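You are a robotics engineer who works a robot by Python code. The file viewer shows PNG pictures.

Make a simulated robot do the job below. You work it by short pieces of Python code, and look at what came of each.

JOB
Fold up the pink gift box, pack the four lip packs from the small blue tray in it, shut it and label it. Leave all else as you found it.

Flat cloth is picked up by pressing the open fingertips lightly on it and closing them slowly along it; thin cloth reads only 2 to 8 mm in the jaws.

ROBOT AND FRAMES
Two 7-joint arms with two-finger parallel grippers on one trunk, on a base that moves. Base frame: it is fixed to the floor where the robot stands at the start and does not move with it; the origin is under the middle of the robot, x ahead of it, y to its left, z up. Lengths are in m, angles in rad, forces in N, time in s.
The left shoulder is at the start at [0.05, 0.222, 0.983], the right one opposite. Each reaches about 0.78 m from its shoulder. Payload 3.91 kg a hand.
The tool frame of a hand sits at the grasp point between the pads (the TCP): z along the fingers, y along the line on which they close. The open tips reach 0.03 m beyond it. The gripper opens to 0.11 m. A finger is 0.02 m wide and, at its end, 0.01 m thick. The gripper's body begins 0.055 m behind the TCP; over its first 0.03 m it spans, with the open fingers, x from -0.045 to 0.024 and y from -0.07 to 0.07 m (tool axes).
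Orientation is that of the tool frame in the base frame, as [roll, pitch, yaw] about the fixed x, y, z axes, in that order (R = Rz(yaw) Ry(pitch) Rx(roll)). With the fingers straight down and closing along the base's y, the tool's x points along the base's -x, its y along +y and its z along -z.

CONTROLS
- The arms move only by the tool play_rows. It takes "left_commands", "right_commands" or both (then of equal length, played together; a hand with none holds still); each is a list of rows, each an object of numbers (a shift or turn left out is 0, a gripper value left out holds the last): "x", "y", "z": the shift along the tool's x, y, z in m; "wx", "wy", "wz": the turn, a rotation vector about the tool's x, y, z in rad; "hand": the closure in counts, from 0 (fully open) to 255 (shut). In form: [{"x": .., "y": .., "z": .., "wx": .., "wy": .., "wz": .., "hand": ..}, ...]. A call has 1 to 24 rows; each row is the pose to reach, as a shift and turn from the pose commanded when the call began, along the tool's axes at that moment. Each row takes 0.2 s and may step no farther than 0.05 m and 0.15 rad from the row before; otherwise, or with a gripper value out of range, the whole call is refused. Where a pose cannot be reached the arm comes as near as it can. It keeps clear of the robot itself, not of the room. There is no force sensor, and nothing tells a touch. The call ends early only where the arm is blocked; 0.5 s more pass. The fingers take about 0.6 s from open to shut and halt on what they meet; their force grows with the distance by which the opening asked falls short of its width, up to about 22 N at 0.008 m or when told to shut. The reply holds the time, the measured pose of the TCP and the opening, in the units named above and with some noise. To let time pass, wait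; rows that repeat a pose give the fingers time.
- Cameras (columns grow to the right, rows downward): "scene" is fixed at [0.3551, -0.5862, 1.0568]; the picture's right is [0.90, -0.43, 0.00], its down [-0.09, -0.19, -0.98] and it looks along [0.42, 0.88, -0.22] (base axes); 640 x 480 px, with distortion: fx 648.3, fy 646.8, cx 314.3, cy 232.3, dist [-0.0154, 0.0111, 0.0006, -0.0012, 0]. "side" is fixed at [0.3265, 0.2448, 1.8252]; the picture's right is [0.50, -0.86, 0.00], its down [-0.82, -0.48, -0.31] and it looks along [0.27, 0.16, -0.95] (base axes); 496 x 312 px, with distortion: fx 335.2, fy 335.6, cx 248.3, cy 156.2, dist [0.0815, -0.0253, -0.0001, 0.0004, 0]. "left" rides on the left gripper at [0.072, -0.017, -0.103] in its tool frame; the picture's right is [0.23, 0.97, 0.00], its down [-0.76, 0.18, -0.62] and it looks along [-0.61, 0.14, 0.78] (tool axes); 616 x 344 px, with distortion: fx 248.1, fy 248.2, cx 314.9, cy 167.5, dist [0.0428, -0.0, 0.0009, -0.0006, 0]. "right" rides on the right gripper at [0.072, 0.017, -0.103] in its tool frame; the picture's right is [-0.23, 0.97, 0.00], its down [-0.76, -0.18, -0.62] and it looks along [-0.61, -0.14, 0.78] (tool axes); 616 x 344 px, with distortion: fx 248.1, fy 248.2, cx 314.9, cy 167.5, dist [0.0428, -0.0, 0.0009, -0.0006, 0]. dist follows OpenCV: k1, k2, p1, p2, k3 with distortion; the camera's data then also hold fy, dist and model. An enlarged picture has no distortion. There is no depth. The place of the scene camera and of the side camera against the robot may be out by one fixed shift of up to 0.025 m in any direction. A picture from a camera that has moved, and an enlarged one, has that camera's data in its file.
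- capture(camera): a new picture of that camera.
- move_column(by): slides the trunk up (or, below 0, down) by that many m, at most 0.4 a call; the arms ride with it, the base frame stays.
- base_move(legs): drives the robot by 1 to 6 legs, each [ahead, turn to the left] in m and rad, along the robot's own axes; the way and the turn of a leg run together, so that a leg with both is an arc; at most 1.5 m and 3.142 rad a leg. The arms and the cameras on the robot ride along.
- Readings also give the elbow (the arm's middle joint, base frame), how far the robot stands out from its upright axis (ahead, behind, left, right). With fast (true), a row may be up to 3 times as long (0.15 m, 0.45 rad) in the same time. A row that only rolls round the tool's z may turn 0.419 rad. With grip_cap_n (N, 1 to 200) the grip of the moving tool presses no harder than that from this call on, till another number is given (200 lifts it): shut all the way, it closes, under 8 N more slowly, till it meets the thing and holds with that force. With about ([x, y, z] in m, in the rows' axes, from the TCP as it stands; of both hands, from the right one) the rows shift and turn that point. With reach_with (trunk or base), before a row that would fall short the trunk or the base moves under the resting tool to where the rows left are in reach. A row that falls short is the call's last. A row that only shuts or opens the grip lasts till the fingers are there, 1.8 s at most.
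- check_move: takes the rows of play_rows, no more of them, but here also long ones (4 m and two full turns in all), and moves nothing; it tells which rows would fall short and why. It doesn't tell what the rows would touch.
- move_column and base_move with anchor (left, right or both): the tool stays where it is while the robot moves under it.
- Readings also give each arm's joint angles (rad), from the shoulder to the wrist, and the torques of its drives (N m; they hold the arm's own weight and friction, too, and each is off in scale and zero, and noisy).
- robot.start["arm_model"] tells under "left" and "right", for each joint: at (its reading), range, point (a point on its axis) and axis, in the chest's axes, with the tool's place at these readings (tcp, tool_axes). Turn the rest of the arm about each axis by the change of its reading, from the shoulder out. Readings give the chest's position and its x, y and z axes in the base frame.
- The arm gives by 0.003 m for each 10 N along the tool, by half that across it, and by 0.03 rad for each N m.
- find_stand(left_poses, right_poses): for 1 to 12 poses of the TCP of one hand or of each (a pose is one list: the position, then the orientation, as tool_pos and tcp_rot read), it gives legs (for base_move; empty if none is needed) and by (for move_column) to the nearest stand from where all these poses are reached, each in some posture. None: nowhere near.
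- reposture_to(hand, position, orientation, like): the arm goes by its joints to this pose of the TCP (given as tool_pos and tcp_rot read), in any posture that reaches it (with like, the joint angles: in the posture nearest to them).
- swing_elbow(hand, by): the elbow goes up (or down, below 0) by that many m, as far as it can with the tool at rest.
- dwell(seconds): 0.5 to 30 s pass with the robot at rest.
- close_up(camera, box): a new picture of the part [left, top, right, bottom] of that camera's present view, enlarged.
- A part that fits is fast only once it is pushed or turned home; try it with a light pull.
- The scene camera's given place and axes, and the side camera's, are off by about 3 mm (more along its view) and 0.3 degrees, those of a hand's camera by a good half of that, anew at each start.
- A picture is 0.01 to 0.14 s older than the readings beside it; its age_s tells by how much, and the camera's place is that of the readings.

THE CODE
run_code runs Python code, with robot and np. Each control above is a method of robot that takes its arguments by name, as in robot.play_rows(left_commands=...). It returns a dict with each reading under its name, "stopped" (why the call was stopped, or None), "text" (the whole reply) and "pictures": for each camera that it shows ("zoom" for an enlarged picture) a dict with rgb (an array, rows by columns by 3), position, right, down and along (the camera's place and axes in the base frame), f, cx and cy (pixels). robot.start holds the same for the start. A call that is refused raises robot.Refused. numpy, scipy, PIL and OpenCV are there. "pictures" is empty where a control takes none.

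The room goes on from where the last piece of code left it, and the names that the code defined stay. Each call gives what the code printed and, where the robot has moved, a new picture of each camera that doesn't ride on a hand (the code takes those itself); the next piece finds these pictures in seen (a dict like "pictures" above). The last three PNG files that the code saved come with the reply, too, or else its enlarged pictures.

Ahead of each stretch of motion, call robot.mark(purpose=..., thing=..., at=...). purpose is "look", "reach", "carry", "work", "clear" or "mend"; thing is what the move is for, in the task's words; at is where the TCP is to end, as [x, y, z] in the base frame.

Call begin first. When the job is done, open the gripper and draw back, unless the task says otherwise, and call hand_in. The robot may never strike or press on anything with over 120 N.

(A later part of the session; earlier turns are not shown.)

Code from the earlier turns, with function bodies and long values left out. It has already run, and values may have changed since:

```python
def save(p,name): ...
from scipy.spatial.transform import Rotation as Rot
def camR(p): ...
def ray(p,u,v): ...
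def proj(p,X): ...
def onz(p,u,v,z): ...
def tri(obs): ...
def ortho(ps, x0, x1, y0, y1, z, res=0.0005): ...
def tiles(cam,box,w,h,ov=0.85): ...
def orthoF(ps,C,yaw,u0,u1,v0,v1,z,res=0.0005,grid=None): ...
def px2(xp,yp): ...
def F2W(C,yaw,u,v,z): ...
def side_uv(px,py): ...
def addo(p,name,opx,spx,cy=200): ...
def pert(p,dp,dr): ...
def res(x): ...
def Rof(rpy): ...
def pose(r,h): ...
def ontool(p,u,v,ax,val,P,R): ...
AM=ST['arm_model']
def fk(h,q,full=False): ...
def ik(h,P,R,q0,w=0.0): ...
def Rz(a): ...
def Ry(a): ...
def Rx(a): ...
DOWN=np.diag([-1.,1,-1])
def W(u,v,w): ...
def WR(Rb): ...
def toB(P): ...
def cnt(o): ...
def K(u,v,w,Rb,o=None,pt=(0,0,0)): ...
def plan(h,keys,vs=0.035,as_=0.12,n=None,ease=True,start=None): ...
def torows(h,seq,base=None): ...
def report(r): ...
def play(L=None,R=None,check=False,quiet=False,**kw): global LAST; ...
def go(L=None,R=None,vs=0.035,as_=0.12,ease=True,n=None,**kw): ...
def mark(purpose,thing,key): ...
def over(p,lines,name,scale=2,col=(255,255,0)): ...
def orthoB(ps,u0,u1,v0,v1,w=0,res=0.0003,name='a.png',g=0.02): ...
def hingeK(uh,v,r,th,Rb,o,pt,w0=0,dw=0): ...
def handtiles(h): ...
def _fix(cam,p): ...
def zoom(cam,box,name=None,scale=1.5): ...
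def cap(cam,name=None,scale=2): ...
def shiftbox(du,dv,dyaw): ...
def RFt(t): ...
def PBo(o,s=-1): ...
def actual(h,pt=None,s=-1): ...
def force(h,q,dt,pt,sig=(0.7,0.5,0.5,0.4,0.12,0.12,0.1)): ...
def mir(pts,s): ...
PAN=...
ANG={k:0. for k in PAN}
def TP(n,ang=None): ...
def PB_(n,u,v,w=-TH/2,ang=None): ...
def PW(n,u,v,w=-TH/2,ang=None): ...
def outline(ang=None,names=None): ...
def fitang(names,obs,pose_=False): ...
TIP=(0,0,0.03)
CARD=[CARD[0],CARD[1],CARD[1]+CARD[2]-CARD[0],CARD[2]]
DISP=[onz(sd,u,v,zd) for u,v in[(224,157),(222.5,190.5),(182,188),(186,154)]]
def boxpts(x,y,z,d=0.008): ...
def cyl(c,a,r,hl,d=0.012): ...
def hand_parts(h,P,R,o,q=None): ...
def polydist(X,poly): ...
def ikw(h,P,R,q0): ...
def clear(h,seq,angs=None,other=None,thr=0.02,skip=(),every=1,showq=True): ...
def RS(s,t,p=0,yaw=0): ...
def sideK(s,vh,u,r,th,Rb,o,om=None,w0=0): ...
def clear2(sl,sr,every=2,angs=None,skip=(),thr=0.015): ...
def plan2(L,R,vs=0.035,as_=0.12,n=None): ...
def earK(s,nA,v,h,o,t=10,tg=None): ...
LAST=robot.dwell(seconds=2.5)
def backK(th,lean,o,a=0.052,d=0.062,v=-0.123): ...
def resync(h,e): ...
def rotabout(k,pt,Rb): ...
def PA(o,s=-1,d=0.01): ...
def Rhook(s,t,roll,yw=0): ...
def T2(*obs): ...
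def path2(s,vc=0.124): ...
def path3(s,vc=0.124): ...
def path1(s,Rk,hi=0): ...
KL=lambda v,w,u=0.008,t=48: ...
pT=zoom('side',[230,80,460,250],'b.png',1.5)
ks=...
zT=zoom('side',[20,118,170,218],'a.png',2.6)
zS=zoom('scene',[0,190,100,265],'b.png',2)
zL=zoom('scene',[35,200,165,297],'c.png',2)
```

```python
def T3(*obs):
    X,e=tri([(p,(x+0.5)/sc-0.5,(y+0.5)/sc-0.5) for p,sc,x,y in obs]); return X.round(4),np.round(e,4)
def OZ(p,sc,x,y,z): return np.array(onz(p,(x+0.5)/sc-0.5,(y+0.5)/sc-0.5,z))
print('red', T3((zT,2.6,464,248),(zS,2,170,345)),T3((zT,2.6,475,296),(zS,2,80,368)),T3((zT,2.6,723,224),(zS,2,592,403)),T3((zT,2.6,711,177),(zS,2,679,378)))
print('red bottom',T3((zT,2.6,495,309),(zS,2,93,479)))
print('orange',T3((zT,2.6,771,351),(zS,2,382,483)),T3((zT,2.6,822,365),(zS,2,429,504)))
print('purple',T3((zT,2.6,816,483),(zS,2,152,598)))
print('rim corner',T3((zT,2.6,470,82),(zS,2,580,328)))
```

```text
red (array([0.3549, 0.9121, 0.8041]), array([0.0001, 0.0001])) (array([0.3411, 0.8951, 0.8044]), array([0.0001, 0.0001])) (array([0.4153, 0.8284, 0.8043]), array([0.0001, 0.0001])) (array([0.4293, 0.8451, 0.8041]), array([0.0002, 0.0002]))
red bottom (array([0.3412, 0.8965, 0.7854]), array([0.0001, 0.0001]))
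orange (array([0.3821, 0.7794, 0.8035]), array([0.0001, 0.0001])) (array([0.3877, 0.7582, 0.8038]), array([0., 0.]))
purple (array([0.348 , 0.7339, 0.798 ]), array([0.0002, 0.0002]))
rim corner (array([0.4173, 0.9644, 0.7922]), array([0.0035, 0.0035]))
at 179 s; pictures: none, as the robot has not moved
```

```python
def rect(pts,z):
    X=np.array([OZ(zT,2.6,x,y,z) for x,y in pts]); c=X.mean(0)
    a=(X[1]-X[0]+X[2]-X[3])/2; b=(X[3]-X[0]+X[2]-X[1])/2
    return dict(c=c,L=np.linalg.norm(a),Wd=np.linalg.norm(b),yaw=np.degrees(np.arctan2(a[1],a[0])),X=X)
PK={'red':rect([(464,248),(711,177),(723,224),(475,296)],0.8042),
    'orange':rect([(771,351),(871,107),(921,119),(822,365)],0.8037),
    'purple':rect([(513,432),(816,483),(779,611),(472,557)],0.798),
    'white':rect([(309,677),(411,358),(464,364),(363,685)],0.802)}
for n,p in PK.items(): print(n,p['c'].round(4),round(p['L'],4),round(p['Wd'],4),round(p['yaw'],1))
TRAY=[OZ(zT,2.6,x,y,0.794) for x,y in[(468,68),(947,114),(803,768),(288,718)]]
print(np.round(TRAY,4))
# white height from its visible side: top corner (464,364) vs bottom corner (481,372)
for z in (0.798,0.802,0.806): print(z,OZ(zT,2.6,464,364,z).round(4))
print(OZ(zT,2.6,481,372,0.783).round(4), 'red bottom',OZ(zT,2.6,737,237,0.783).round(4),OZ(zT,2.6,723,224,0.8042).round(4))
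for h in('left','right'): print([ (j['range'] if isinstance(j,dict) else j) for j in robot.start['arm_model'][h]['joints']] if 'joints' in robot.start['arm_model'][h] else robot.start['arm_model'][h])
```

```text
red [0.3852 0.8702 0.8042] 0.0998 0.0216 -42.1
orange [0.4371 0.783  0.8037] 0.1083 0.0217 15.2
purple [0.3021 0.7827 0.798 ] 0.124 0.0514 -69.6
white [0.2526 0.8677 0.802 ] 0.1292 0.0215 22.2
[[0.4182 0.9679 0.794 ]
 [0.5012 0.784  0.794 ]
 [0.2553 0.6721 0.794 ]
 [0.1714 0.8545 0.794 ]]
0.798 [0.3167 0.8847 0.798 ]
0.802 [0.3168 0.8822 0.802 ]
0.806 [0.3168 0.8797 0.806 ]
[0.3175 0.8858 0.783 ] red bottom [0.4156 0.832  0.783 ] [0.4154 0.8284 0.8042]
{'at': [1.5708, 1.14476, -1.09711, 1.94116, 1.75423, -2.0101, 0.83758], 'range': [[-1.15192, 2.96706], [-0.40143, 2.56563], [-2.56563, 2.56563], [0.03491, 2.51327], [-2.86234, 2.86234], [-2.00713, 2.00713], [-3.00197, 3.00197]], 'point': [[0.05, 0.1578, 0.0], [0.05, 0.2222, 0.0], [0.0869, 0.3035, 0.0], [0.1892, 0.4859, 0.0091], [0.2586, 0.4382, 0.0516], [0.3772, 0.3065, 0.1349], [0.3772, 0.3065, 0.0799]], 'axis': [[0.0, -1.0, 0.0], [-0.0001, 0.0, 1.0], [-0.4133, -0.9106, 0.0], [0.4154, -0.1885, -0.8899], [-0.6058, 0.6725, -0.4252], [-0.743, -0.6693, 0.0], [0.0, 0.0, 1.0]], 'slides': [False, False, False, False, False, False, False], 'tcp': [0.3772, 0.3065, -0.0551], 'tool_axes': [[-1.0, 0.0, 0.0], [0.0, 1.0, 0.0], [0.0, 0.0, -1.0]]}
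{'at': [1.83172, 0.29758, -1.20026, 1.55073, -1.30446, 2.00992, -1.78146], 'range': [[-1.15192, 2.96706], [-0.40143, 2.56563], [-2.56563, 2.56563], [0.03491, 2.51327], [-2.86234, 2.86234], [-2.00713, 2.00713], [-3.00197, 3.00197]], 'point': [[0.05, -0.1578, 0.0], [0.05, -0.2222, 0.0], [0.1325, -0.2484, 0.022], [0.3283, -0.2917, 0.0818], [0.3641, -0.2163, 0.1258], [0.4012, -0.043, 0.209], [0.4012, -0.043, 0.154]], 'axis': [[0.0, -1.0, 0.0], [0.258, 0.0, -0.9662], [0.9237, -0.2932, 0.2466], [-0.343, -0.3462, 0.8732], [0.1891, 0.8851, 0.4252], [-0.9779, 0.2089, 0.0], [0.0, 0.0, -1.0]], 'slides': [False, False, False, False, False, False, False], 'tcp': [0.4012, -0.043, 0.019], 'tool_axes': [[-1.0, -0.0001, 0.0], [-0.0001, 1.0, 0.0], [0.0, 0.0, -1.0]]}
at 179 s; pictures: none, as the robot has not moved
```

```python
print('label',[T3((pT,2.5,x,y),(zL,2,a,b)) for x,y,a,b in[(478,404,712,177),(544,408,966,234),(531,503,330,358),(465,497,81,288)]])
LID=dict(uh=0.0887,wh=0.082)
def lidax(ph):
    p=np.radians(ph); return np.array([-np.cos(p),0,np.sin(p)]),np.array([-np.sin(p),0,-np.cos(p)])
def dustK(sg,ph,al,s0,r0,be,camup,o):
    "pinch on dust flap sg (+1 left); fingertips at (s0,r0); camup: camera on the tuck side"
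    S,D=lidax(ph); a=np.radians(al); b=np.radians(be); e=np.array([0,sg,0])*np.cos(a)+D*np.sin(a)
    z=-(S*np.cos(b)+e*np.sin(b)); x=(S*np.sin(b)-e*np.cos(b))*(1 if camup else -1); y=np.cross(z,x)
    P=np.array([LID['uh'],sg*0.117,LID['wh']])+S*s0+e*r0
    return K(*P,np.c_[x,y,z],o,TIP)
def stand(x,y,hd,zc): return np.array([x,y,zc]),Rz(hd)
def ab2xy(a,b): return np.array([0.573,-0.192])+a*np.array([0.9135,0.4067])+b*np.array([-0.4067,0.9135])
def track(h,keys,st,q0):
    C,M=st; q=np.array(q0); out=[]; lo,hi=np.array(AM[h]['range']).T
    for k in keys:
        q,e,er=ik(h,M.T@(k[0]-C),M.T@k[1],q); out.append((q,e,er,min((q-lo).min(),(hi-q).min())))
    return out
def show(h,keys,st,q0,tag=''):
    o=track(h,keys,st,q0)
    for q,e,er,m in o:
        el=st[1]@fk(h,q,True)[2][3]+st[0]
        print(tag,h[0],q.round(2),'e %.3f %.2f m %.2f'%(e,er,m),'elbow',el.round(2))
    return o[-1][0]
qL=np.array(LAST['left_joint angles']); qR=np.array(LAST['right_joint angles'])
for a,b,hd,zc in[(-0.33,0.40,15,1.15),(-0.246,0.48,18,1.15)]:
    st=stand(*ab2xy(a,b),hd,zc); print('STAND',a,b,hd,zc,st[0].round(3))
    for h,sg,q0 in(('left',1,qL),('right',-1,qR)):
        for cu in (True,False):
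            ks=[dustK(sg,ph,al,0.093,0.052,42,cu,0) for ph,al in[(95,0),(90,45),(80,92),(65,92),(47,92)]]
            show(h,ks,st,q0,'camup' if cu else 'camdn')
```

```text
label [(array([0.5406, 0.2264, 0.9436]), array([0.0881, 0.0881])), (array([0.5625, 0.1939, 0.9403]), array([0.085, 0.085])), (array([0.4973, 0.1685, 0.9369]), array([0.0954, 0.0954])), (array([0.4768, 0.2007, 0.9408]), array([0.0987, 0.0987]))]
STAND -0.33 0.4 15 1.15 [0.109 0.039 1.15 ]
camup l [ 1.5   0.11 -1.19  0.14  1.9  -1.54  1.54] e 0.031 0.15 m 0.10 elbow [0.38 0.36 1.14]
camup l [ 1.53  0.02 -1.23  0.03  1.85 -1.39  2.1 ] e 0.059 0.28 m 0.00 elbow [0.39 0.33 1.15]
camup l [ 0.42 -0.4  -0.11  1.83 -0.29 -1.36  3.  ] e 0.009 0.09 m 0.00 elbow [0.26 0.19 0.91]
camup l [ 0.13 -0.4  -0.16  1.93 -0.28 -0.93  3.  ] e 0.005 0.05 m 0.00 elbow [0.18 0.17 0.88]
camup l [-0.09 -0.39 -0.15  1.82 -0.24 -0.3   3.  ] e 0.000 0.00 m 0.00 elbow [0.13 0.15 0.88]
camdn l [ 1.51  0.11 -1.27  0.14  1.98 -1.53 -1.6 ] e 0.031 0.15 m 0.10 elbow [0.38 0.36 1.14]
camdn l [ 1.53  0.02 -1.31  0.03  1.93 -1.38 -1.04] e 0.059 0.28 m 0.00 elbow [0.39 0.33 1.14]
camdn l [ 1.53 -0.4  -1.61  0.03  1.2  -1.22  0.55] e 0.116 0.52 m 0.00 elbow [0.39 0.21 1.14]
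camdn l [ 1.12  0.55 -1.52  1.92 -0.02 -1.29  1.52] e 0.000 0.00 m 0.60 elbow [0.29 0.46 1.03]
camdn l [ 0.96  0.53 -1.67  1.82 -0.6  -1.3   1.82] e 0.000 0.00 m 0.69 elbow [0.28 0.45 1.  ]
camup r [ 1.51  0.33 -1.45  0.15 -0.95  1.63 -1.6 ] e 0.005 0.02 m 0.11 elbow [ 0.51 -0.16  1.14]
camup r [ 1.34  0.98 -1.35  1.65 -1.68  0.88 -0.03] e 0.000 0.00 m 0.87 elbow [ 0.45 -0.34  1.11]
camup r [ 1.12  0.71 -1.27  1.99 -2.77  1.48  1.33] e 0.000 0.00 m 0.10 elbow [ 0.47 -0.28  1.05]
camup r [ 1.92  0.4  -2.51  2.08 -2.86  1.36  2.42] e 0.000 0.00 m 0.00 elbow [ 0.5  -0.19  1.23]
camup r [ 1.71  0.15 -2.57  1.95 -2.86  1.76  2.63] e 0.015 0.16 m 0.00 elbow [ 0.51 -0.12  1.18]
camdn r [ 1.5   0.3  -2.57  0.03 -2.86 -1.65 -1.69] e 0.005 0.13 m 0.00 elbow [ 0.51 -0.16  1.11]
camdn r [ 1.49  0.28 -2.57  0.03 -2.86 -1.49 -1.19] e 0.087 0.44 m 0.00 elbow [ 0.51 -0.16  1.11]
camdn r [ 1.42  0.16 -2.57  0.03 -2.86 -1.12 -0.62] e 0.173 0.84 m 0.00 elbow [ 0.5  -0.12  1.09]
camdn r [ 1.34  0.11 -2.57  0.03 -2.86 -0.87 -0.75] e 0.216 0.81 m 0.00 elbow [ 0.5  -0.11  1.07]
camdn r [ 0.66 -0.1  -0.25  0.03 -2.86 -1.42 -3.  ] e 0.135 0.69 m 0.00 elbow [ 0.4  -0.08  0.93]
STAND -0.246 0.48 18 1.15 [0.153 0.146 1.15 ]
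camup l [ 1.49 -0.09 -1.14  0.16  1.86 -1.57  1.67] e 0.002 0.01 m 0.12 elbow [0.43 0.42 1.13]
camup l [ 1.55 -0.25 -1.23  0.03  1.75 -1.41  2.32] e 0.085 0.40 m 0.00 elbow [0.43 0.37 1.15]
camup l [ 1.55 -0.4  -2.42  0.03  2.62 -1.19  3.  ] e 0.143 0.73 m 0.00 elbow [0.43 0.33 1.13]
camup l [ 1.43 -0.4  -1.93  0.05  2.11 -0.92  3.  ] e 0.189 0.80 m 0.00 elbow [0.42 0.33 1.11]
camup l [ 0.54  0.2  -1.37  1.79  2.27  1.29  1.44] e 0.000 0.00 m 0.59 elbow [0.27 0.46 0.9 ]
camdn l [ 1.48 -0.08 -1.11  0.18  1.83 -1.57 -1.46] e 0.002 0.01 m 0.15 elbow [0.43 0.42 1.13]
camdn l [ 0.98  0.32 -0.85  1.63  0.97 -1.3   0.01] e 0.000 0.00 m 0.71 elbow [0.34 0.53 1.  ]
camdn l [ 0.8   0.03 -1.04  1.82 -0.02 -1.65  0.96] e 0.000 0.00 m 0.36 elbow [0.34 0.43 0.95]
camdn l [ 0.68  0.14 -1.23  1.91 -0.36 -1.48  1.14] e 0.000 0.00 m 0.52 elbow [0.31 0.45 0.92]
camdn l [ 0.61  0.21 -1.44  1.79 -0.83 -1.34  1.49] e 0.000 0.00 m 0.62 elbow [0.28 0.47 0.91]
camup r [ 1.55  0.92 -1.66  0.82 -0.77  1.53 -1.52] e 0.000 0.00 m 0.48 elbow [ 0.52 -0.2   1.14]
camup r [ 1.56  1.44 -1.66  1.87 -1.42  0.76 -0.27] e 0.000 0.00 m 0.64 elbow [ 0.42 -0.31  1.15]
camup r [ 1.28  1.24 -1.53  2.35 -2.72  1.3   1.5 ] e 0.000 0.00 m 0.14 elbow [ 0.46 -0.28  1.12]
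camup r [ 2.02  0.83 -2.57  2.39 -2.86  1.44  2.22] e 0.017 0.17 m 0.00 elbow [ 0.52 -0.19  1.23]
camup r [ 1.68  0.41 -2.57  2.24 -2.86  2.01  2.65] e 0.038 0.34 m 0.00 elbow [ 0.57 -0.07  1.16]
camdn r [ 2.09  1.14 -2.57  1.82 -2.11  0.13 -3.  ] e 0.073 0.77 m 0.00 elbow [ 0.47 -0.26  1.2 ]
camdn r [ 2.35  1.34 -2.57  1.99 -1.68  0.57 -3.  ] e 0.013 0.14 m 0.00 elbow [ 0.42 -0.3   1.19]
camdn r [ 1.94  1.16 -2.27  2.35 -2.7   1.19 -1.4 ] e 0.000 0.00 m 0.16 elbow [ 0.47 -0.26  1.19]
camdn r [ 2.02  0.83 -2.57  2.39 -2.86  1.44 -0.93] e 0.017 0.17 m 0.00 elbow [ 0.52 -0.19  1.23]
camdn r [ 1.68  0.41 -2.57  2.24 -2.86  2.01 -0.49] e 0.038 0.34 m 0.00 elbow [ 0.57 -0.07  1.16]
at 179 s; pictures: none, as the robot has not moved
```

```python
def RY(yaw): return Rz(yaw)@DOWN     # world: fingers down, tool -x along 'yaw'
def packK(n,off=0,dz=0,o=0.05,flip=False,t=0):
    p=PK[n]; yw=p['yaw']+(180 if flip else 0); d=np.array([np.cos(np.radians(yw)),np.sin(np.radians(yw)),0])
    R=Rz(yw)@Ry(-t)@DOWN; tip=np.array([*(p['c']+off*d)[:2],0.788+dz]); return (tip-R@np.array(TIP),R,o)
def interpK(keys,n=4):
    out=[keys[0]]
    for a,b in zip(keys,keys[1:]):
        rv=Rot.from_matrix(a[1].T@b[1]).as_rotvec()
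        for t in np.arange(1,n+1)/n: out.append((a[0]*(1-t)+b[0]*t,a[1]@Rot.from_rotvec(rv*t).as_matrix(),b[2]))
    return out
def wr(h,k,st):
    sh=st[0]+st[1]@np.array([0.05,0.222*(1 if h=='left' else -1),0]); return np.linalg.norm(k[0]-0.19*k[1][:,2]-sh)
for a,b,hd in[(-0.246,0.48,18),(-0.235,0.50,12),(-0.235,0.50,5),(-0.22,0.50,15),(-0.235,0.52,15)]:
    st=stand(*ab2xy(a,b),hd,1.06); st2=stand(*ab2xy(a,b),hd,1.15)
    print(a,b,hd,{n:round(wr('left',packK(n),st),3) for n in PK},'box',[round(wr('left',K(u,v,0.005,DOWN,0,TIP),st),3) for u,v in[(0,0),(0.03,-0.04),(0,0.05)]],
      'dustL',[round(wr('left',dustK(1,95,0,0.095,0.052,be,False,0),st2),3) for be in(30,45)],'dustR',round(wr('right',dustK(-1,95,0,0.1,0.052,10,False,0),st2),3))
st=stand(*ab2xy(-0.235,0.50),12,1.15)
path=[(95,0),(93,20),(90,45),(86,70),(80,92),(65,92),(48,92)]
show('left',[dustK(1,ph,al,0.095,0.052,46,False,0) for ph,al in path],st,[1.48,0.1,-1.1,0.6,1.8,-1.5,-1.4],'L')
for cu in (True,False):
    show('right',[dustK(-1,ph,al,0.1,0.055,8,cu,0) for ph,al in path],st,[1.6,0.9,-1.7,0.9,-1.2,1.5,-1.0 if cu else 2.0],'R%d'%cu)
```

```text
-0.246 0.48 18 {'red': np.float64(0.56), 'orange': np.float64(0.514), 'purple': np.float64(0.447), 'white': np.float64(0.512)} box [np.float64(0.575), np.float64(0.622), np.float64(0.549)] dustL [np.float64(0.593), np.float64(0.59)] dustR 0.53
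-0.235 0.5 12 {'red': np.float64(0.528), 'orange': np.float64(0.48), 'purple': np.float64(0.415), 'white': np.float64(0.483)} box [np.float64(0.562), np.float64(0.61), np.float64(0.534)] dustL [np.float64(0.566), np.float64(0.561)] dustR 0.549
-0.235 0.5 5 {'red': np.float64(0.518), 'orange': np.float64(0.466), 'purple': np.float64(0.408), 'white': np.float64(0.481)} box [np.float64(0.537), np.float64(0.585), np.float64(0.508)] dustL [np.float64(0.538), np.float64(0.534)] dustR 0.575
-0.22 0.5 15 {'red': np.float64(0.522), 'orange': np.float64(0.474), 'purple': np.float64(0.409), 'white': np.float64(0.477)} box [np.float64(0.564), np.float64(0.612), np.float64(0.535)] dustL [np.float64(0.564), np.float64(0.559)] dustR 0.526
-0.235 0.52 15 {'red': np.float64(0.521), 'orange': np.float64(0.477), 'purple': np.float64(0.406), 'white': np.float64(0.47)} box [np.float64(0.589), np.float64(0.637), np.float64(0.56)] dustL [np.float64(0.585), np.float64(0.579)] dustR 0.548
L l [ 1.33  0.25 -1.07  0.73  1.87 -1.46 -1.19] e 0.000 0.00 m 0.54 elbow [0.43 0.51 1.09]
L l [ 1.2   0.5  -1.08  1.36  1.64 -1.14 -0.58] e 0.000 0.00 m 0.87 elbow [0.38 0.57 1.06]
L l [ 1.05  0.55 -1.03  1.79  1.01 -1.11  0.23] e 0.000 0.00 m 0.72 elbow [0.36 0.58 1.03]
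L l [ 0.95  0.38 -1.07  1.96  0.41 -1.42  0.82] e 0.000 0.00 m 0.55 elbow [0.37 0.54 0.99]
L l [ 0.9   0.15 -1.19  1.9  -0.01 -1.71  1.18] e 0.000 0.00 m 0.30 elbow [0.38 0.47 0.97]
L l [ 0.81  0.22 -1.4   1.94 -0.38 -1.62  1.37] e 0.000 0.00 m 0.39 elbow [0.36 0.49 0.95]
L l [ 0.75  0.24 -1.62  1.8  -0.8  -1.57  1.63] e 0.000 0.00 m 0.44 elbow [0.34 0.49 0.93]
R1 r [ 1.69  0.65 -1.72  0.86 -1.29  1.62 -1.3 ] e 0.000 0.00 m 0.39 elbow [ 0.53 -0.15  1.18]
R1 r [ 1.73  0.81 -1.74  1.18 -1.32  1.52 -0.8 ] e 0.000 0.00 m 0.49 elbow [ 0.5  -0.19  1.18]
R1 r [ 1.78  0.93 -1.77  1.49 -1.42  1.41 -0.18] e 0.000 0.00 m 0.59 elbow [ 0.48 -0.22  1.19]
R1 r [ 1.79  0.98 -1.78  1.72 -1.56  1.35  0.45] e 0.000 0.00 m 0.66 elbow [ 0.47 -0.23  1.19]
R1 r [ 1.78  0.99 -1.79  1.9  -1.74  1.32  1.03] e 0.000 0.00 m 0.61 elbow [ 0.47 -0.23  1.18]
R1 r [ 1.68  1.13 -1.83  2.2  -2.18  1.21  1.3 ] e 0.000 0.00 m 0.32 elbow [ 0.45 -0.26  1.16]
R1 r [ 1.45  1.2  -1.91  2.36 -2.85  1.18  1.64] e 0.000 0.00 m 0.01 elbow [ 0.43 -0.28  1.13]
R0 r [ 1.7   0.65 -1.73  0.86 -1.28  1.62  1.85] e 0.000 0.00 m 0.39 elbow [ 0.53 -0.15  1.18]
R0 r [ 1.74  0.81 -1.75  1.18 -1.32  1.51  2.34] e 0.000 0.00 m 0.49 elbow [ 0.5  -0.19  1.18]
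R0 r [ 1.78  0.93 -1.77  1.49 -1.42  1.41  2.96] e 0.000 0.00 m 0.04 elbow [ 0.48 -0.22  1.19]
R0 r [ 2.24  0.73 -2.57  1.49 -0.84  1.01  3.  ] e 0.022 0.24 m 0.00 elbow [ 0.47 -0.18  1.28]
R0 r [ 2.19  0.81 -2.57  1.5  -0.66  0.86  3.  ] e 0.047 0.53 m 0.00 elbow [ 0.47 -0.2   1.26]
R0 r [ 2.16  1.12 -2.57  1.8  -0.88  0.44  3.  ] e 0.051 0.59 m 0.00 elbow [ 0.43 -0.27  1.21]
R0 r [ 2.02  0.99 -2.57  2.36  0.26 -1.09  2.  ] e 0.000 0.00 m 0.00 elbow [ 0.46 -0.24  1.21]
at 179 s; pictures: none, as the robot has not moved
```

```python
path=[(95,0),(94,10),(93,20),(91,33),(90,45),(88,58),(86,70),(83,82),(80,92),(72,92),(65,92),(58,92),(50,92)]
for a,b,hd in[(-0.24,0.49,8),(-0.24,0.49,12)]:
  for zc in(1.0,1.08,1.16,1.23):
    st=stand(*ab2xy(a,b),hd,zc)
    oL=track('left',[dustK(1,ph,al,0.095,0.052,46,False,0) for ph,al in path],st,[1.48,0.1,-1.1,0.6,1.8,-1.5,-1.4])
    oR=track('right',[dustK(-1,ph,al,0.105,0.055,15,True,0) for ph,al in path],st,[1.6,0.9,-1.7,0.9,-1.2,1.5,-1.0])
    oF=track('right',[dustK(-1,ph,al,0.1,0.055,15,False,0) for ph,al in path],st,[1.6,0.9,-1.7,0.9,1.9,-1.5,-1.3])
    print(hd,zc)
    for n,o in(('L',oL),('R',oR),('Rflip',oF)): print('  ',n,o[0][0].round(2),o[-1][0].round(2),'maxerr %.3f minmargin %.2f'%(max(x[1] for x in o),min(x[3] for x in o)))
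```

```text
8 1.0
   L [ 1.58  0.35 -1.02  0.77  1.93 -1.65 -1.  ] [ 1.46  0.29 -1.78  2.19 -0.1  -1.95  1.77] maxerr 0.000 minmargin 0.06
   R [ 1.89  0.24 -1.69  0.14 -1.21  1.96 -1.57] [ 2.01  1.1  -1.89  2.42 -2.34  1.28  1.51] maxerr 0.005 minmargin 0.05
   Rflip [ 1.89  0.24 -1.68  0.15  1.92 -1.95 -1.57] [ 1.98  1.09 -1.87  2.41  0.78 -1.28  1.51] maxerr 0.004 minmargin 0.05
8 1.08
   L [ 1.41  0.4  -1.03  0.87  1.9  -1.54 -1.05] [ 1.11  0.32 -1.76  2.07 -0.45 -1.84  1.68] maxerr 0.000 minmargin 0.17
   R [ 1.77  0.43 -1.67  0.52 -1.2   1.78 -1.43] [ 1.71  1.09 -1.92  2.42 -2.69  1.26  1.63] maxerr 0.000 minmargin 0.09
   Rflip [ 1.76  0.44 -1.66  0.54  1.94 -1.77 -1.42] [ 1.69  1.08 -1.92  2.4   0.44 -1.26  1.63] maxerr 0.000 minmargin 0.11
8 1.16
   L [ 1.28  0.4  -1.06  0.86  1.88 -1.44 -1.16] [ 0.75  0.33 -1.61  1.87 -0.76 -1.61  1.65] maxerr 0.000 minmargin 0.29
   R [ 1.64  0.49 -1.67  0.65 -1.21  1.62 -1.41] [ 1.82  0.9  -2.33  2.31 -2.86  1.18  1.94] maxerr 0.005 minmargin 0.00
   Rflip [ 1.63  0.5  -1.67  0.66  1.93 -1.61 -1.41] [ 1.4   1.04 -1.92  2.3   0.14 -1.21  1.72] maxerr 0.000 minmargin 0.21
8 1.23
   L [ 1.18  0.35 -1.07  0.75  1.86 -1.37 -1.3 ] [ 0.46  0.29 -1.42  1.65 -1.02 -1.37  1.7 ] maxerr 0.000 minmargin 0.48
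   R [ 1.52  0.48 -1.68  0.63 -1.22  1.51 -1.45] [ 1.81  0.57 -2.57  2.16 -2.86  1.18  2.28] maxerr 0.012 minmargin 0.00
   Rflip [ 1.51  0.48 -1.68  0.63  1.92 -1.5  -1.45] [ 1.16  0.98 -1.89  2.15 -0.07 -1.16  1.8 ] maxerr 0.000 minmargin 0.36
12 1.0
   L [ 1.62  0.19 -1.03  0.57  1.91 -1.68 -1.09] [ 1.45  0.22 -1.78  2.14 -0.1  -1.89  1.76] maxerr 0.000 minmargin 0.11
   R [ 1.92  0.44 -1.68  0.41 -1.2   1.94 -1.44] [ 2.01  1.21 -1.87  2.48 -2.34  1.33  1.49] maxerr 0.000 minmargin 0.03
   Rflip [ 1.91  0.47 -1.67  0.45  1.94 -1.93 -1.42] [ 1.98  1.21 -1.86  2.47  0.78 -1.33  1.49] maxerr 0.000 minmargin 0.04
12 1.08
   L [ 1.45  0.25 -1.05  0.71  1.89 -1.56 -1.13] [ 1.12  0.26 -1.76  2.02 -0.44 -1.78  1.68] maxerr 0.000 minmargin 0.23
   R [ 1.79  0.61 -1.66  0.72 -1.2   1.76 -1.34] [ 1.7   1.2  -1.91  2.48 -2.7   1.29  1.62] maxerr 0.000 minmargin 0.04
   Rflip [ 1.78  0.61 -1.66  0.74  1.94 -1.75 -1.33] [ 1.68  1.2  -1.91  2.46  0.42 -1.28  1.62] maxerr 0.000 minmargin 0.05
12 1.16
   L [ 1.32  0.25 -1.07  0.69  1.87 -1.47 -1.24] [ 0.76  0.27 -1.62  1.83 -0.75 -1.56  1.64] maxerr 0.000 minmargin 0.33
   R [ 1.65  0.66 -1.67  0.82 -1.21  1.6  -1.34] [ 1.84  1.01 -2.35  2.36 -2.86  1.21  1.92] maxerr 0.006 minmargin 0.00
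   Rflip [ 1.64  0.66 -1.68  0.82  1.93 -1.59 -1.34] [ 1.38  1.14 -1.93  2.35  0.11 -1.23  1.74] maxerr 0.000 minmargin 0.16
12 1.23
   L [ 1.24  0.19 -1.08  0.55  1.85 -1.41 -1.39] [ 0.48  0.23 -1.44  1.6  -1.02 -1.32  1.7 ] maxerr 0.000 minmargin 0.51
   R [ 1.52  0.65 -1.69  0.8  -1.22  1.48 -1.38] [ 1.81  0.68 -2.57  2.2  -2.86  1.22  2.25] maxerr 0.014 minmargin 0.00
   Rflip [ 1.52  0.65 -1.69  0.8   1.92 -1.47 -1.38] [ 1.14  1.07 -1.9   2.2  -0.1  -1.18  1.84] maxerr 0.000 minmargin 0.31
at 179 s; pictures: none, as the robot has not moved
```

```python
k=K(0.012,0.1255,-0.010,Ry(-10)@DOWN,0.0,TIP)
mark('work','left inner wall of the pink gift box',k)
r=play([k],quiet=True); print(r['left_grip_width'])
ks=[K(0.012,0.1255,0.002,Ry(-10)@DOWN,0.016,TIP),K(0.010,0.1255,0.012,Ry(-9)@DOWN,0.034,TIP)]
ks+=plan('left',[K(0.0,0.1255,0.06,Ry(-8)@DOWN,0.04,TIP),K(-0.012,0.125,0.115,Ry(-8)@DOWN,0.045,TIP)],vs=0.03,start=list(ks[-1]))
mark('clear','left side wall of the pink gift box',ks[-1])
r=play(ks)
pC=cap('left','c.png',2); pZ=zoom('scene',[235,260,315,320],'a.png',1.5); pZ2=zoom('scene',[160,160,320,320],'b.png',1.5)
```

```text
0.0092
t 181.3 stopped None chest z 1.0644
L box [-0.0164  0.1265  0.1466] err_mm [-0.2  1.5  1.9] rot_err [ 0.005 -0.004  0.003] grip 0.0452 q [ 1.66  0.61 -1.51  1.79  1.54 -1.6   1.07] tq [13.8 -0.5  5.7 -0.6 -0.2  0.1  0.1]
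R box [ 0.0022 -0.1236  0.0552] err_mm [0.2 0.4 5.2] rot_err [-0.003 -0.014 -0.   ] grip 0.0090 q [ 1.74  0.6  -1.92  1.74 -1.48  1.3  -1.92] tq [ 6.   0.3  3.4 -1.2 -0.1 -0.3 -0.1]
at 181 s; pictures: scene, side, c.png, a.png, b.png
```

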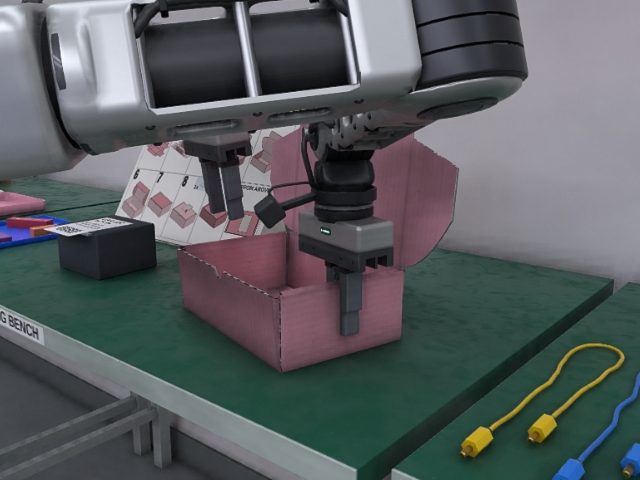

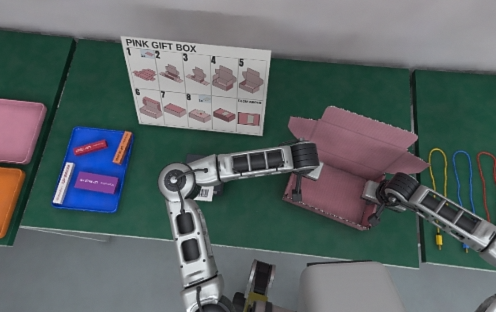

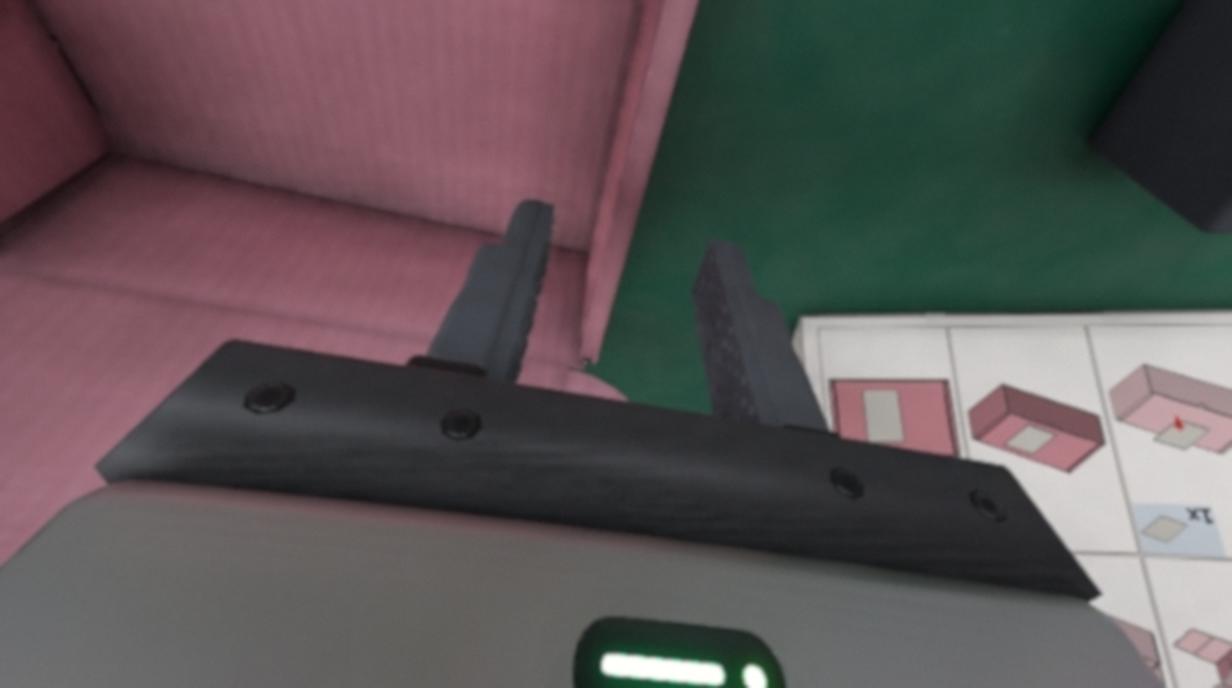

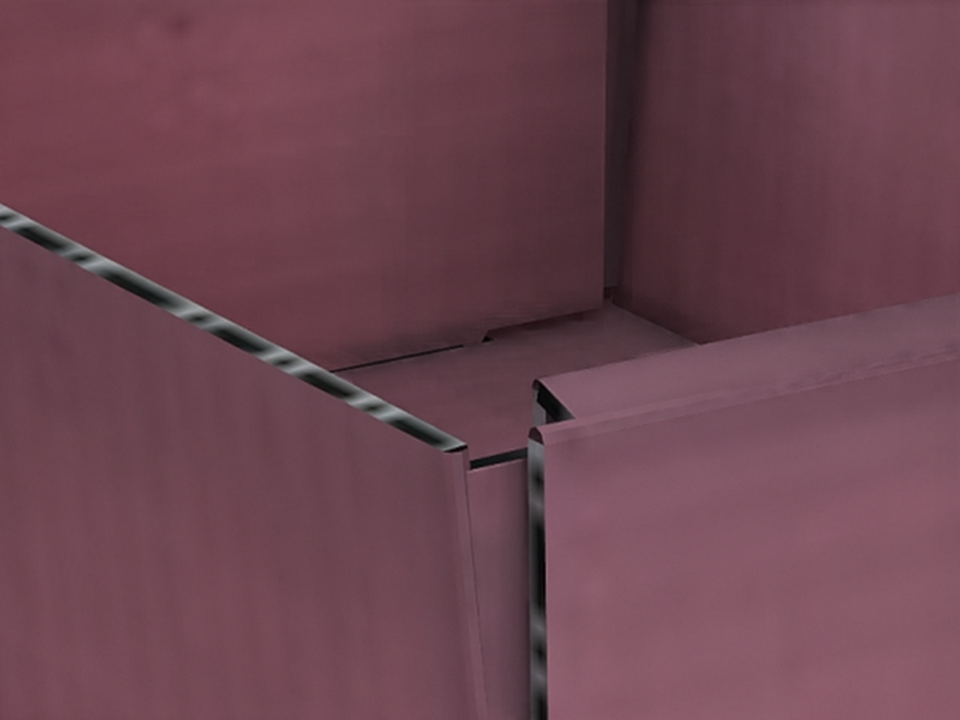

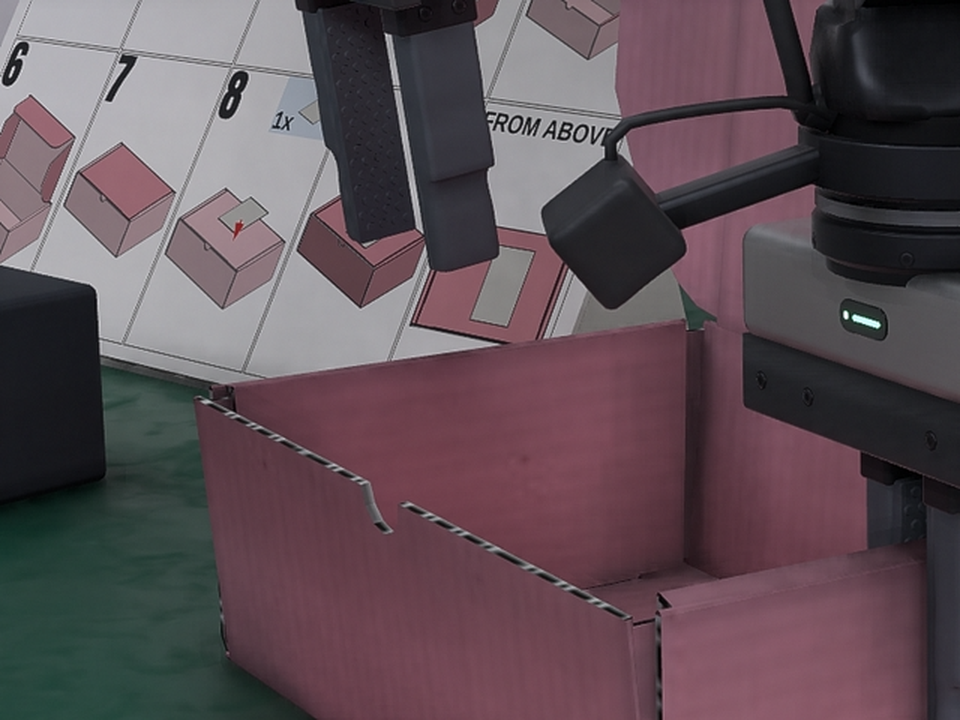

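```python
z1=zoom('left',[0,0,120,100],'a.png',1.5); z2=zoom('left',[260,0,380,130],'b.png',1.5); z3=zoom('left',[400,160,616,290],'c.png',2)
```

```text
at 181 s; pictures: a.png, b.png, c.png
```

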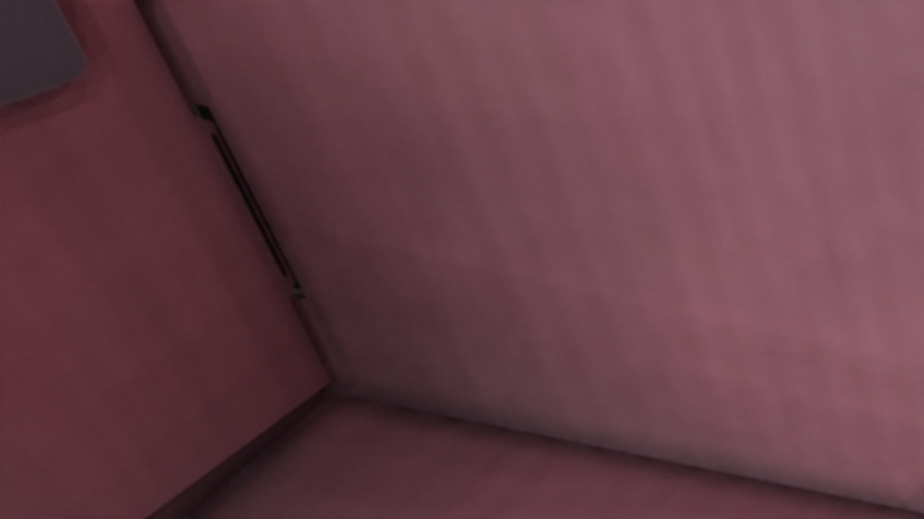

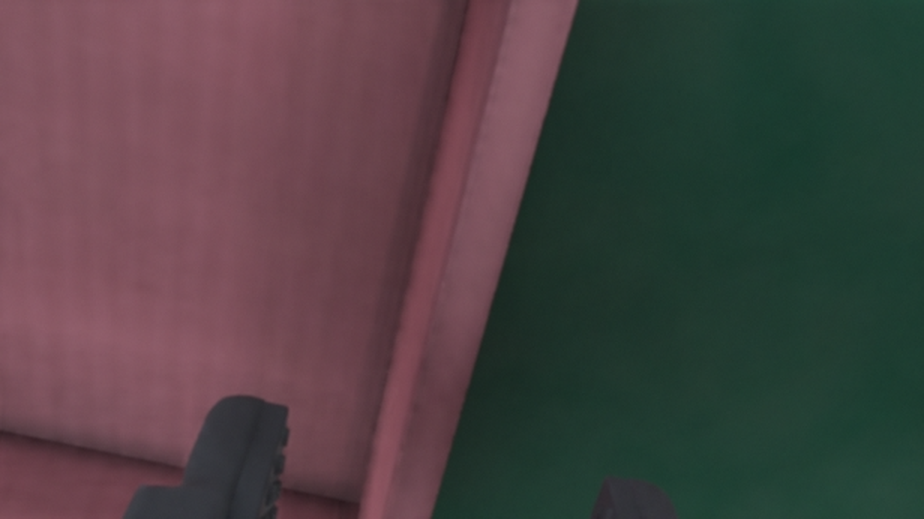

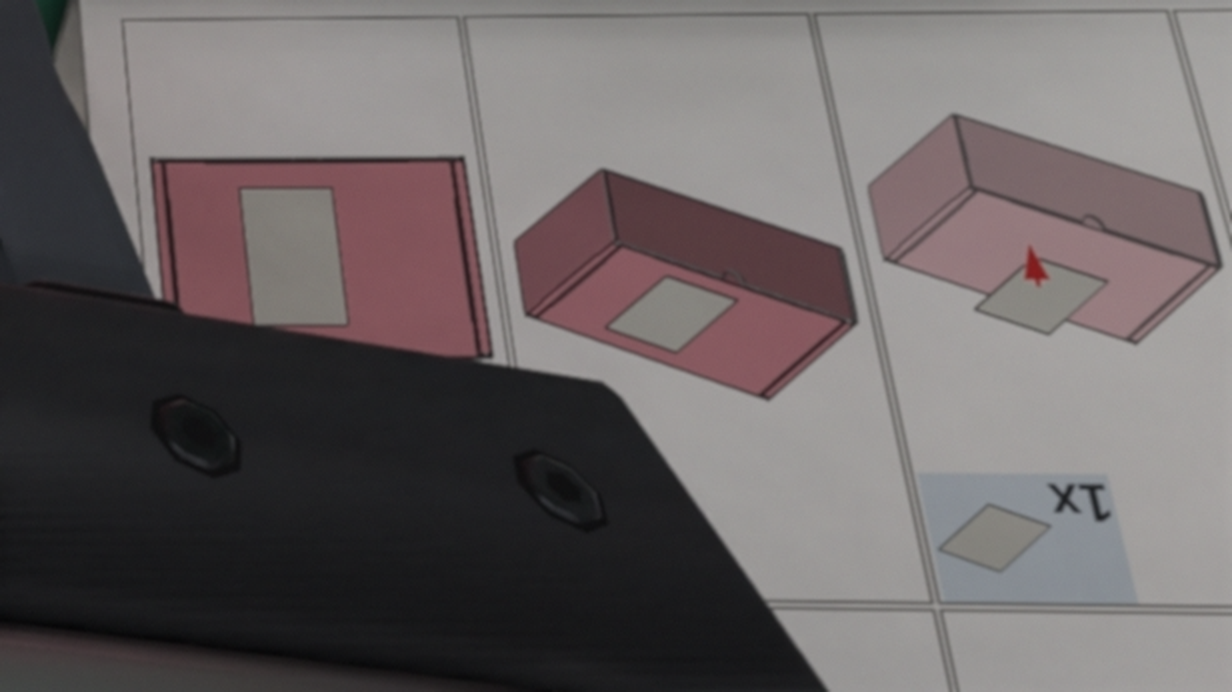

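```python
k=K(0.002,-0.124,0.026,DOWN,0.036,TIP)
mark('clear','right side wall of the pink gift box',k)
r=play(None,[K(0.002,-0.124,0.024,DOWN,0.02,TIP),k])
z1=zoom('left',[0,0,100,90],'a.png',2); z2=zoom('right',[260,0,380,130],'b.png',1.5); z3=zoom('scene',[250,265,330,325],'c.png',1.5)
```

```text
t 182.9 stopped None chest z 1.0645
L box [-0.0155  0.1268  0.1454] err_mm [0.6 1.8 0.7] rot_err [ 0.005 -0.003  0.003] grip 0.0452 q [ 1.66  0.61 -1.52  1.79  1.54 -1.6   1.07] tq [14.3  0.   5.9 -0.7 -0.2  0.1  0.1]
R box [ 0.0025 -0.125   0.0558] err_mm [ 0.5 -1.  -0.2] rot_err [-0.004 -0.001 -0.   ] grip 0.0352 q [ 1.74  0.6  -1.91  1.74 -1.47  1.31 -1.92] tq [ 9.   0.6  6.  -1.3 -0.2 -0.1 -0.2]
at 183 s; pictures: scene, side, a.png, b.png, c.png
```

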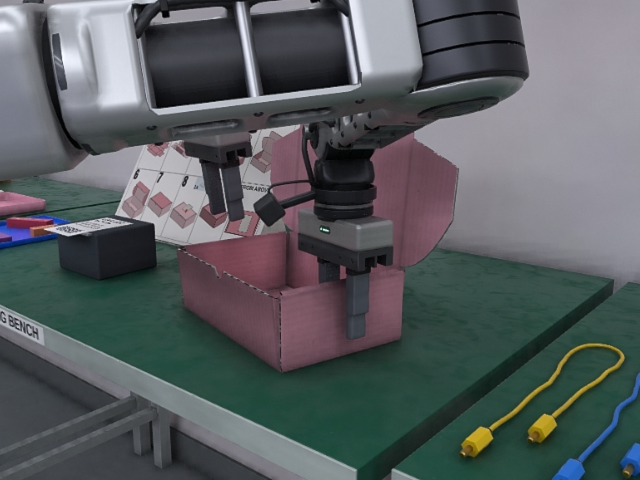

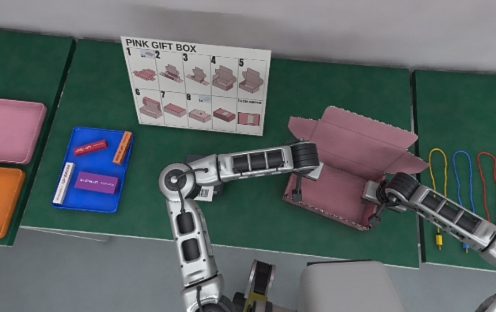

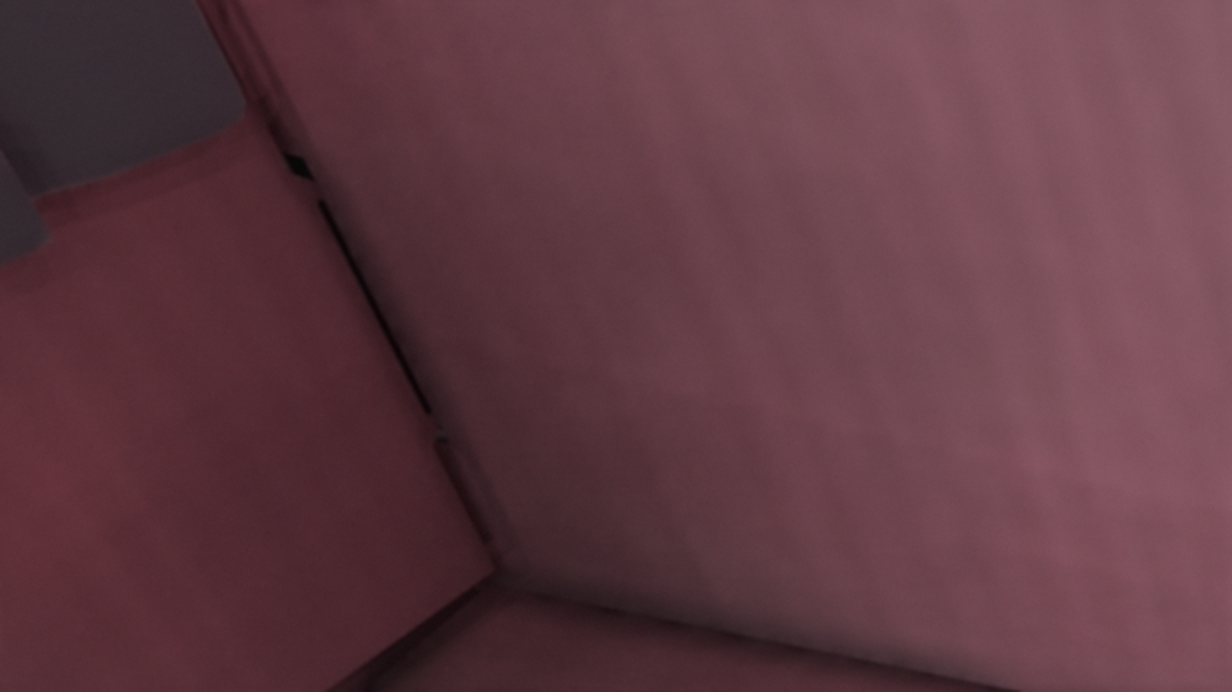

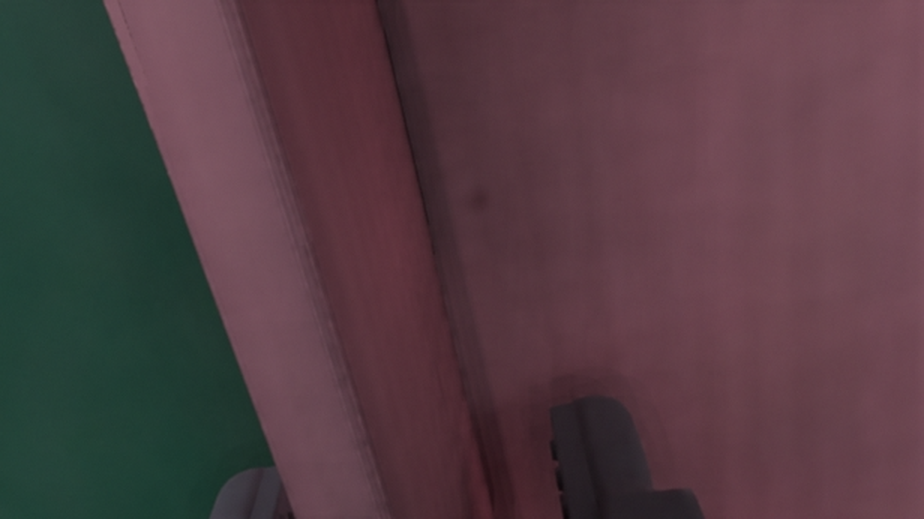

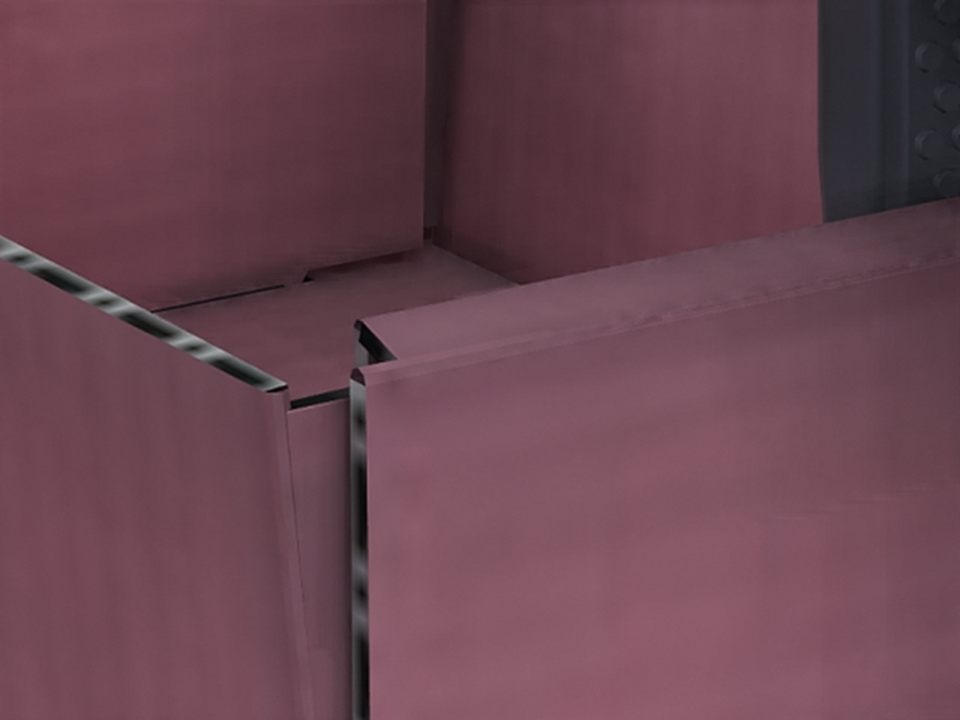

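```python
ANG.update(oL=90,sL=75,iL=105,oR=90,sR=75,iR=105)
kl=[K(-0.05,0.15,0.16,Ry(-10)@DOWN,0.05,TIP)]
kr=[K(0.0,-0.125,0.075,DOWN,0.036,TIP),K(-0.01,-0.135,0.115,DOWN,0.036,TIP),K(-0.05,-0.21,0.16,Rz(-15)@DOWN,0.036,TIP),K(-0.09,-0.29,0.17,Rz(-30)@DOWN,0.036,TIP)]
sl,sr=plan2(kl,kr,vs=0.04)
clear2(sl,sr,every=3,skip=('oR','sR','iR','eFR','eBR','base'))
play(sl,sr,check=True)
def simlegs(legs,p=None):
    x,y,h=p or LAST['robot x, y, heading']; out=[]
    for d,t in legs:
        for i in range(10):
            x+=d/10*np.cos(h+t/20); y+=d/10*np.sin(h+t/20); h+=t/10; out.append((x,y,h))
    return out
def xy2ab(p): d=np.array(p[:2])-[0.573,-0.192]; return np.array([d@[0.9135,0.4067],d@[-0.4067,0.9135]])
LEGS=[[-0.03,-0.87],[-0.178,0.0],[0.0,0.785],[0.122,0.0]]
o=simlegs(LEGS); print([(xy2ab(p).round(3),round(np.degrees(p[2]),1)) for p in o[9::10]])
f=lambda k:[*map(float,k[0]),*map(float,Rot.from_matrix(k[1]).as_euler('xyz'))]
print(robot.find_stand(left_poses=[f(packK(n)) for n in PK]+[f(K(0,-0.04,0.005,Ry(-12)@DOWN,0,TIP))])['text'])
```

```text
0 [ 1.81 -1.6   1.08] [ 1.75  1.36 -1.93] 
3 [ 1.87 -1.62  1.09] [ 1.85  1.51 -1.9 ] 
6 [ 1.94 -1.65  1.11] [ 2.07  1.64 -1.68] 
8 [ 1.97 -1.66  1.11] [ 2.15  1.73 -1.61] 
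check 9 rows: every row is in reach
[(array([-0.27 ,  0.364]), np.float64(-35.0)), (array([-0.362,  0.517]), np.float64(-35.0)), (array([-0.362,  0.517]), np.float64(10.0)), (array([-0.244,  0.487]), np.float64(10.0))]
legs: [[0.0, 1.107], [0.1677, 0.0], [0.0, -1.107]]
by: 0.0
at 183 s; pictures: scene, side
```

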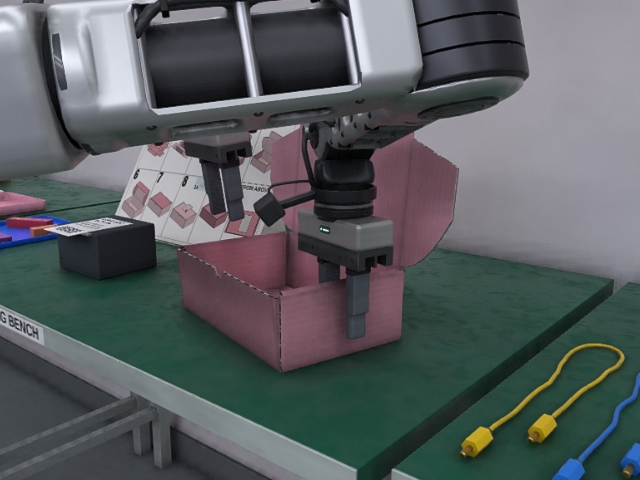

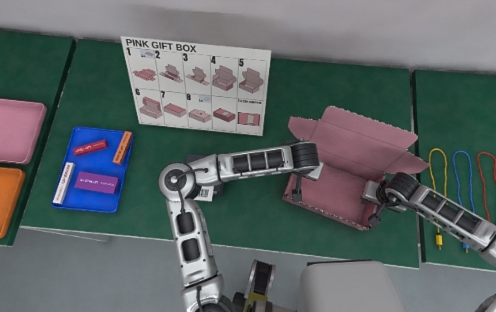

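```python
def sweep(legs,poses):
    x0,y0,h0=LAST['robot x, y, heading']; allp={}
    for h,k in poses.items():
        q,_,_=ikw(h,k[0],k[1],np.array(LAST[h+'_joint angles']))
        for n,X in hand_parts(h,k[0],k[1],k[2],q).items(): allp[h[0]+'.'+n]=X[::3]
    obst={'card':CARD,'disp':DISP}; obst.update({n:[PW(n,u,v) for u,v in PAN[n][3]] for n in('lid','tuck','dL','dR','F','oL','oR')})
    best={}
    for i,(x,y,h) in enumerate(simlegs(legs)):
        if i%2==0: continue
        for n,X in allp.items():
            Y=(X-[x0,y0,0])@Rz(np.degrees(h-h0)).T+[x,y,0]
            for on,poly in obst.items():
                d=polydist(Y,poly)
                if d<best.get((n,on),(0.09,))[0]: best[(n,on)]=(round(d,3),i)
            d=np.linalg.norm(Y-[0.355,-0.586,1.057],axis=1).min()
            if d<best.get((n,'cam'),(0.2,))[0]: best[(n,'cam')]=(round(d,3),i)
    print(best)
print(LAST['left_elbow'],LAST['right_elbow'])
sweep(LEGS,{'left':sl[-1],'right':sr[-1]})
LEGS2=[[-0.07,-0.87],[-0.155,0.0],[0.0,0.785],[0.147,0.0]]
o=simlegs(LEGS2); print([(xy2ab(p).round(3),round(np.degrees(p[2]),1)) for p in o[9::10]])
sweep(LEGS2,{'left':sl[-1],'right':sr[-1]})
```

```text
[0.4048, 0.4673, 1.0892] [0.5987, -0.2567, 1.099]
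{('l.fingers', 'oL'): (np.float64(0.079), 1), ('r.forearm', 'cam'): (np.float64(0.05), 3), ('l.fingers', 'F'): (np.float64(0.085), 13), ('l.fingers', 'oR'): (np.float64(0.076), 7), ('r.body', 'cam'): (np.float64(0.153), 9), ('l.forearm', 'lid'): (np.float64(0.047), 9), ('l.forearm', 'tuck'): (np.float64(0.038), 9), ('l.forearm', 'dL'): (np.float64(0.062), 9), ('r.fingers', 'cam'): (np.float64(0.189), 7), ('r.wrist', 'cam'): (np.float64(0.169), 9)}
[(array([-0.303,  0.386]), np.float64(-35.0)), (array([-0.383,  0.519]), np.float64(-35.0)), (array([-0.383,  0.519]), np.float64(10.0)), (array([-0.24 ,  0.483]), np.float64(10.0))]
{('l.fingers', 'F'): (np.float64(0.08), 5), ('l.fingers', 'oL'): (np.float64(0.079), 1), ('r.forearm', 'cam'): (np.float64(0.059), 3), ('l.fingers', 'oR'): (np.float64(0.077), 7), ('r.body', 'cam'): (np.float64(0.164), 7), ('r.fingers', 'cam'): (np.float64(0.196), 7), ('r.wrist', 'cam'): (np.float64(0.184), 7), ('l.forearm', 'lid'): (np.float64(0.08), 9), ('l.forearm', 'tuck'): (np.float64(0.075), 9)}
at 183 s; pictures: none, as the robot has not moved
```

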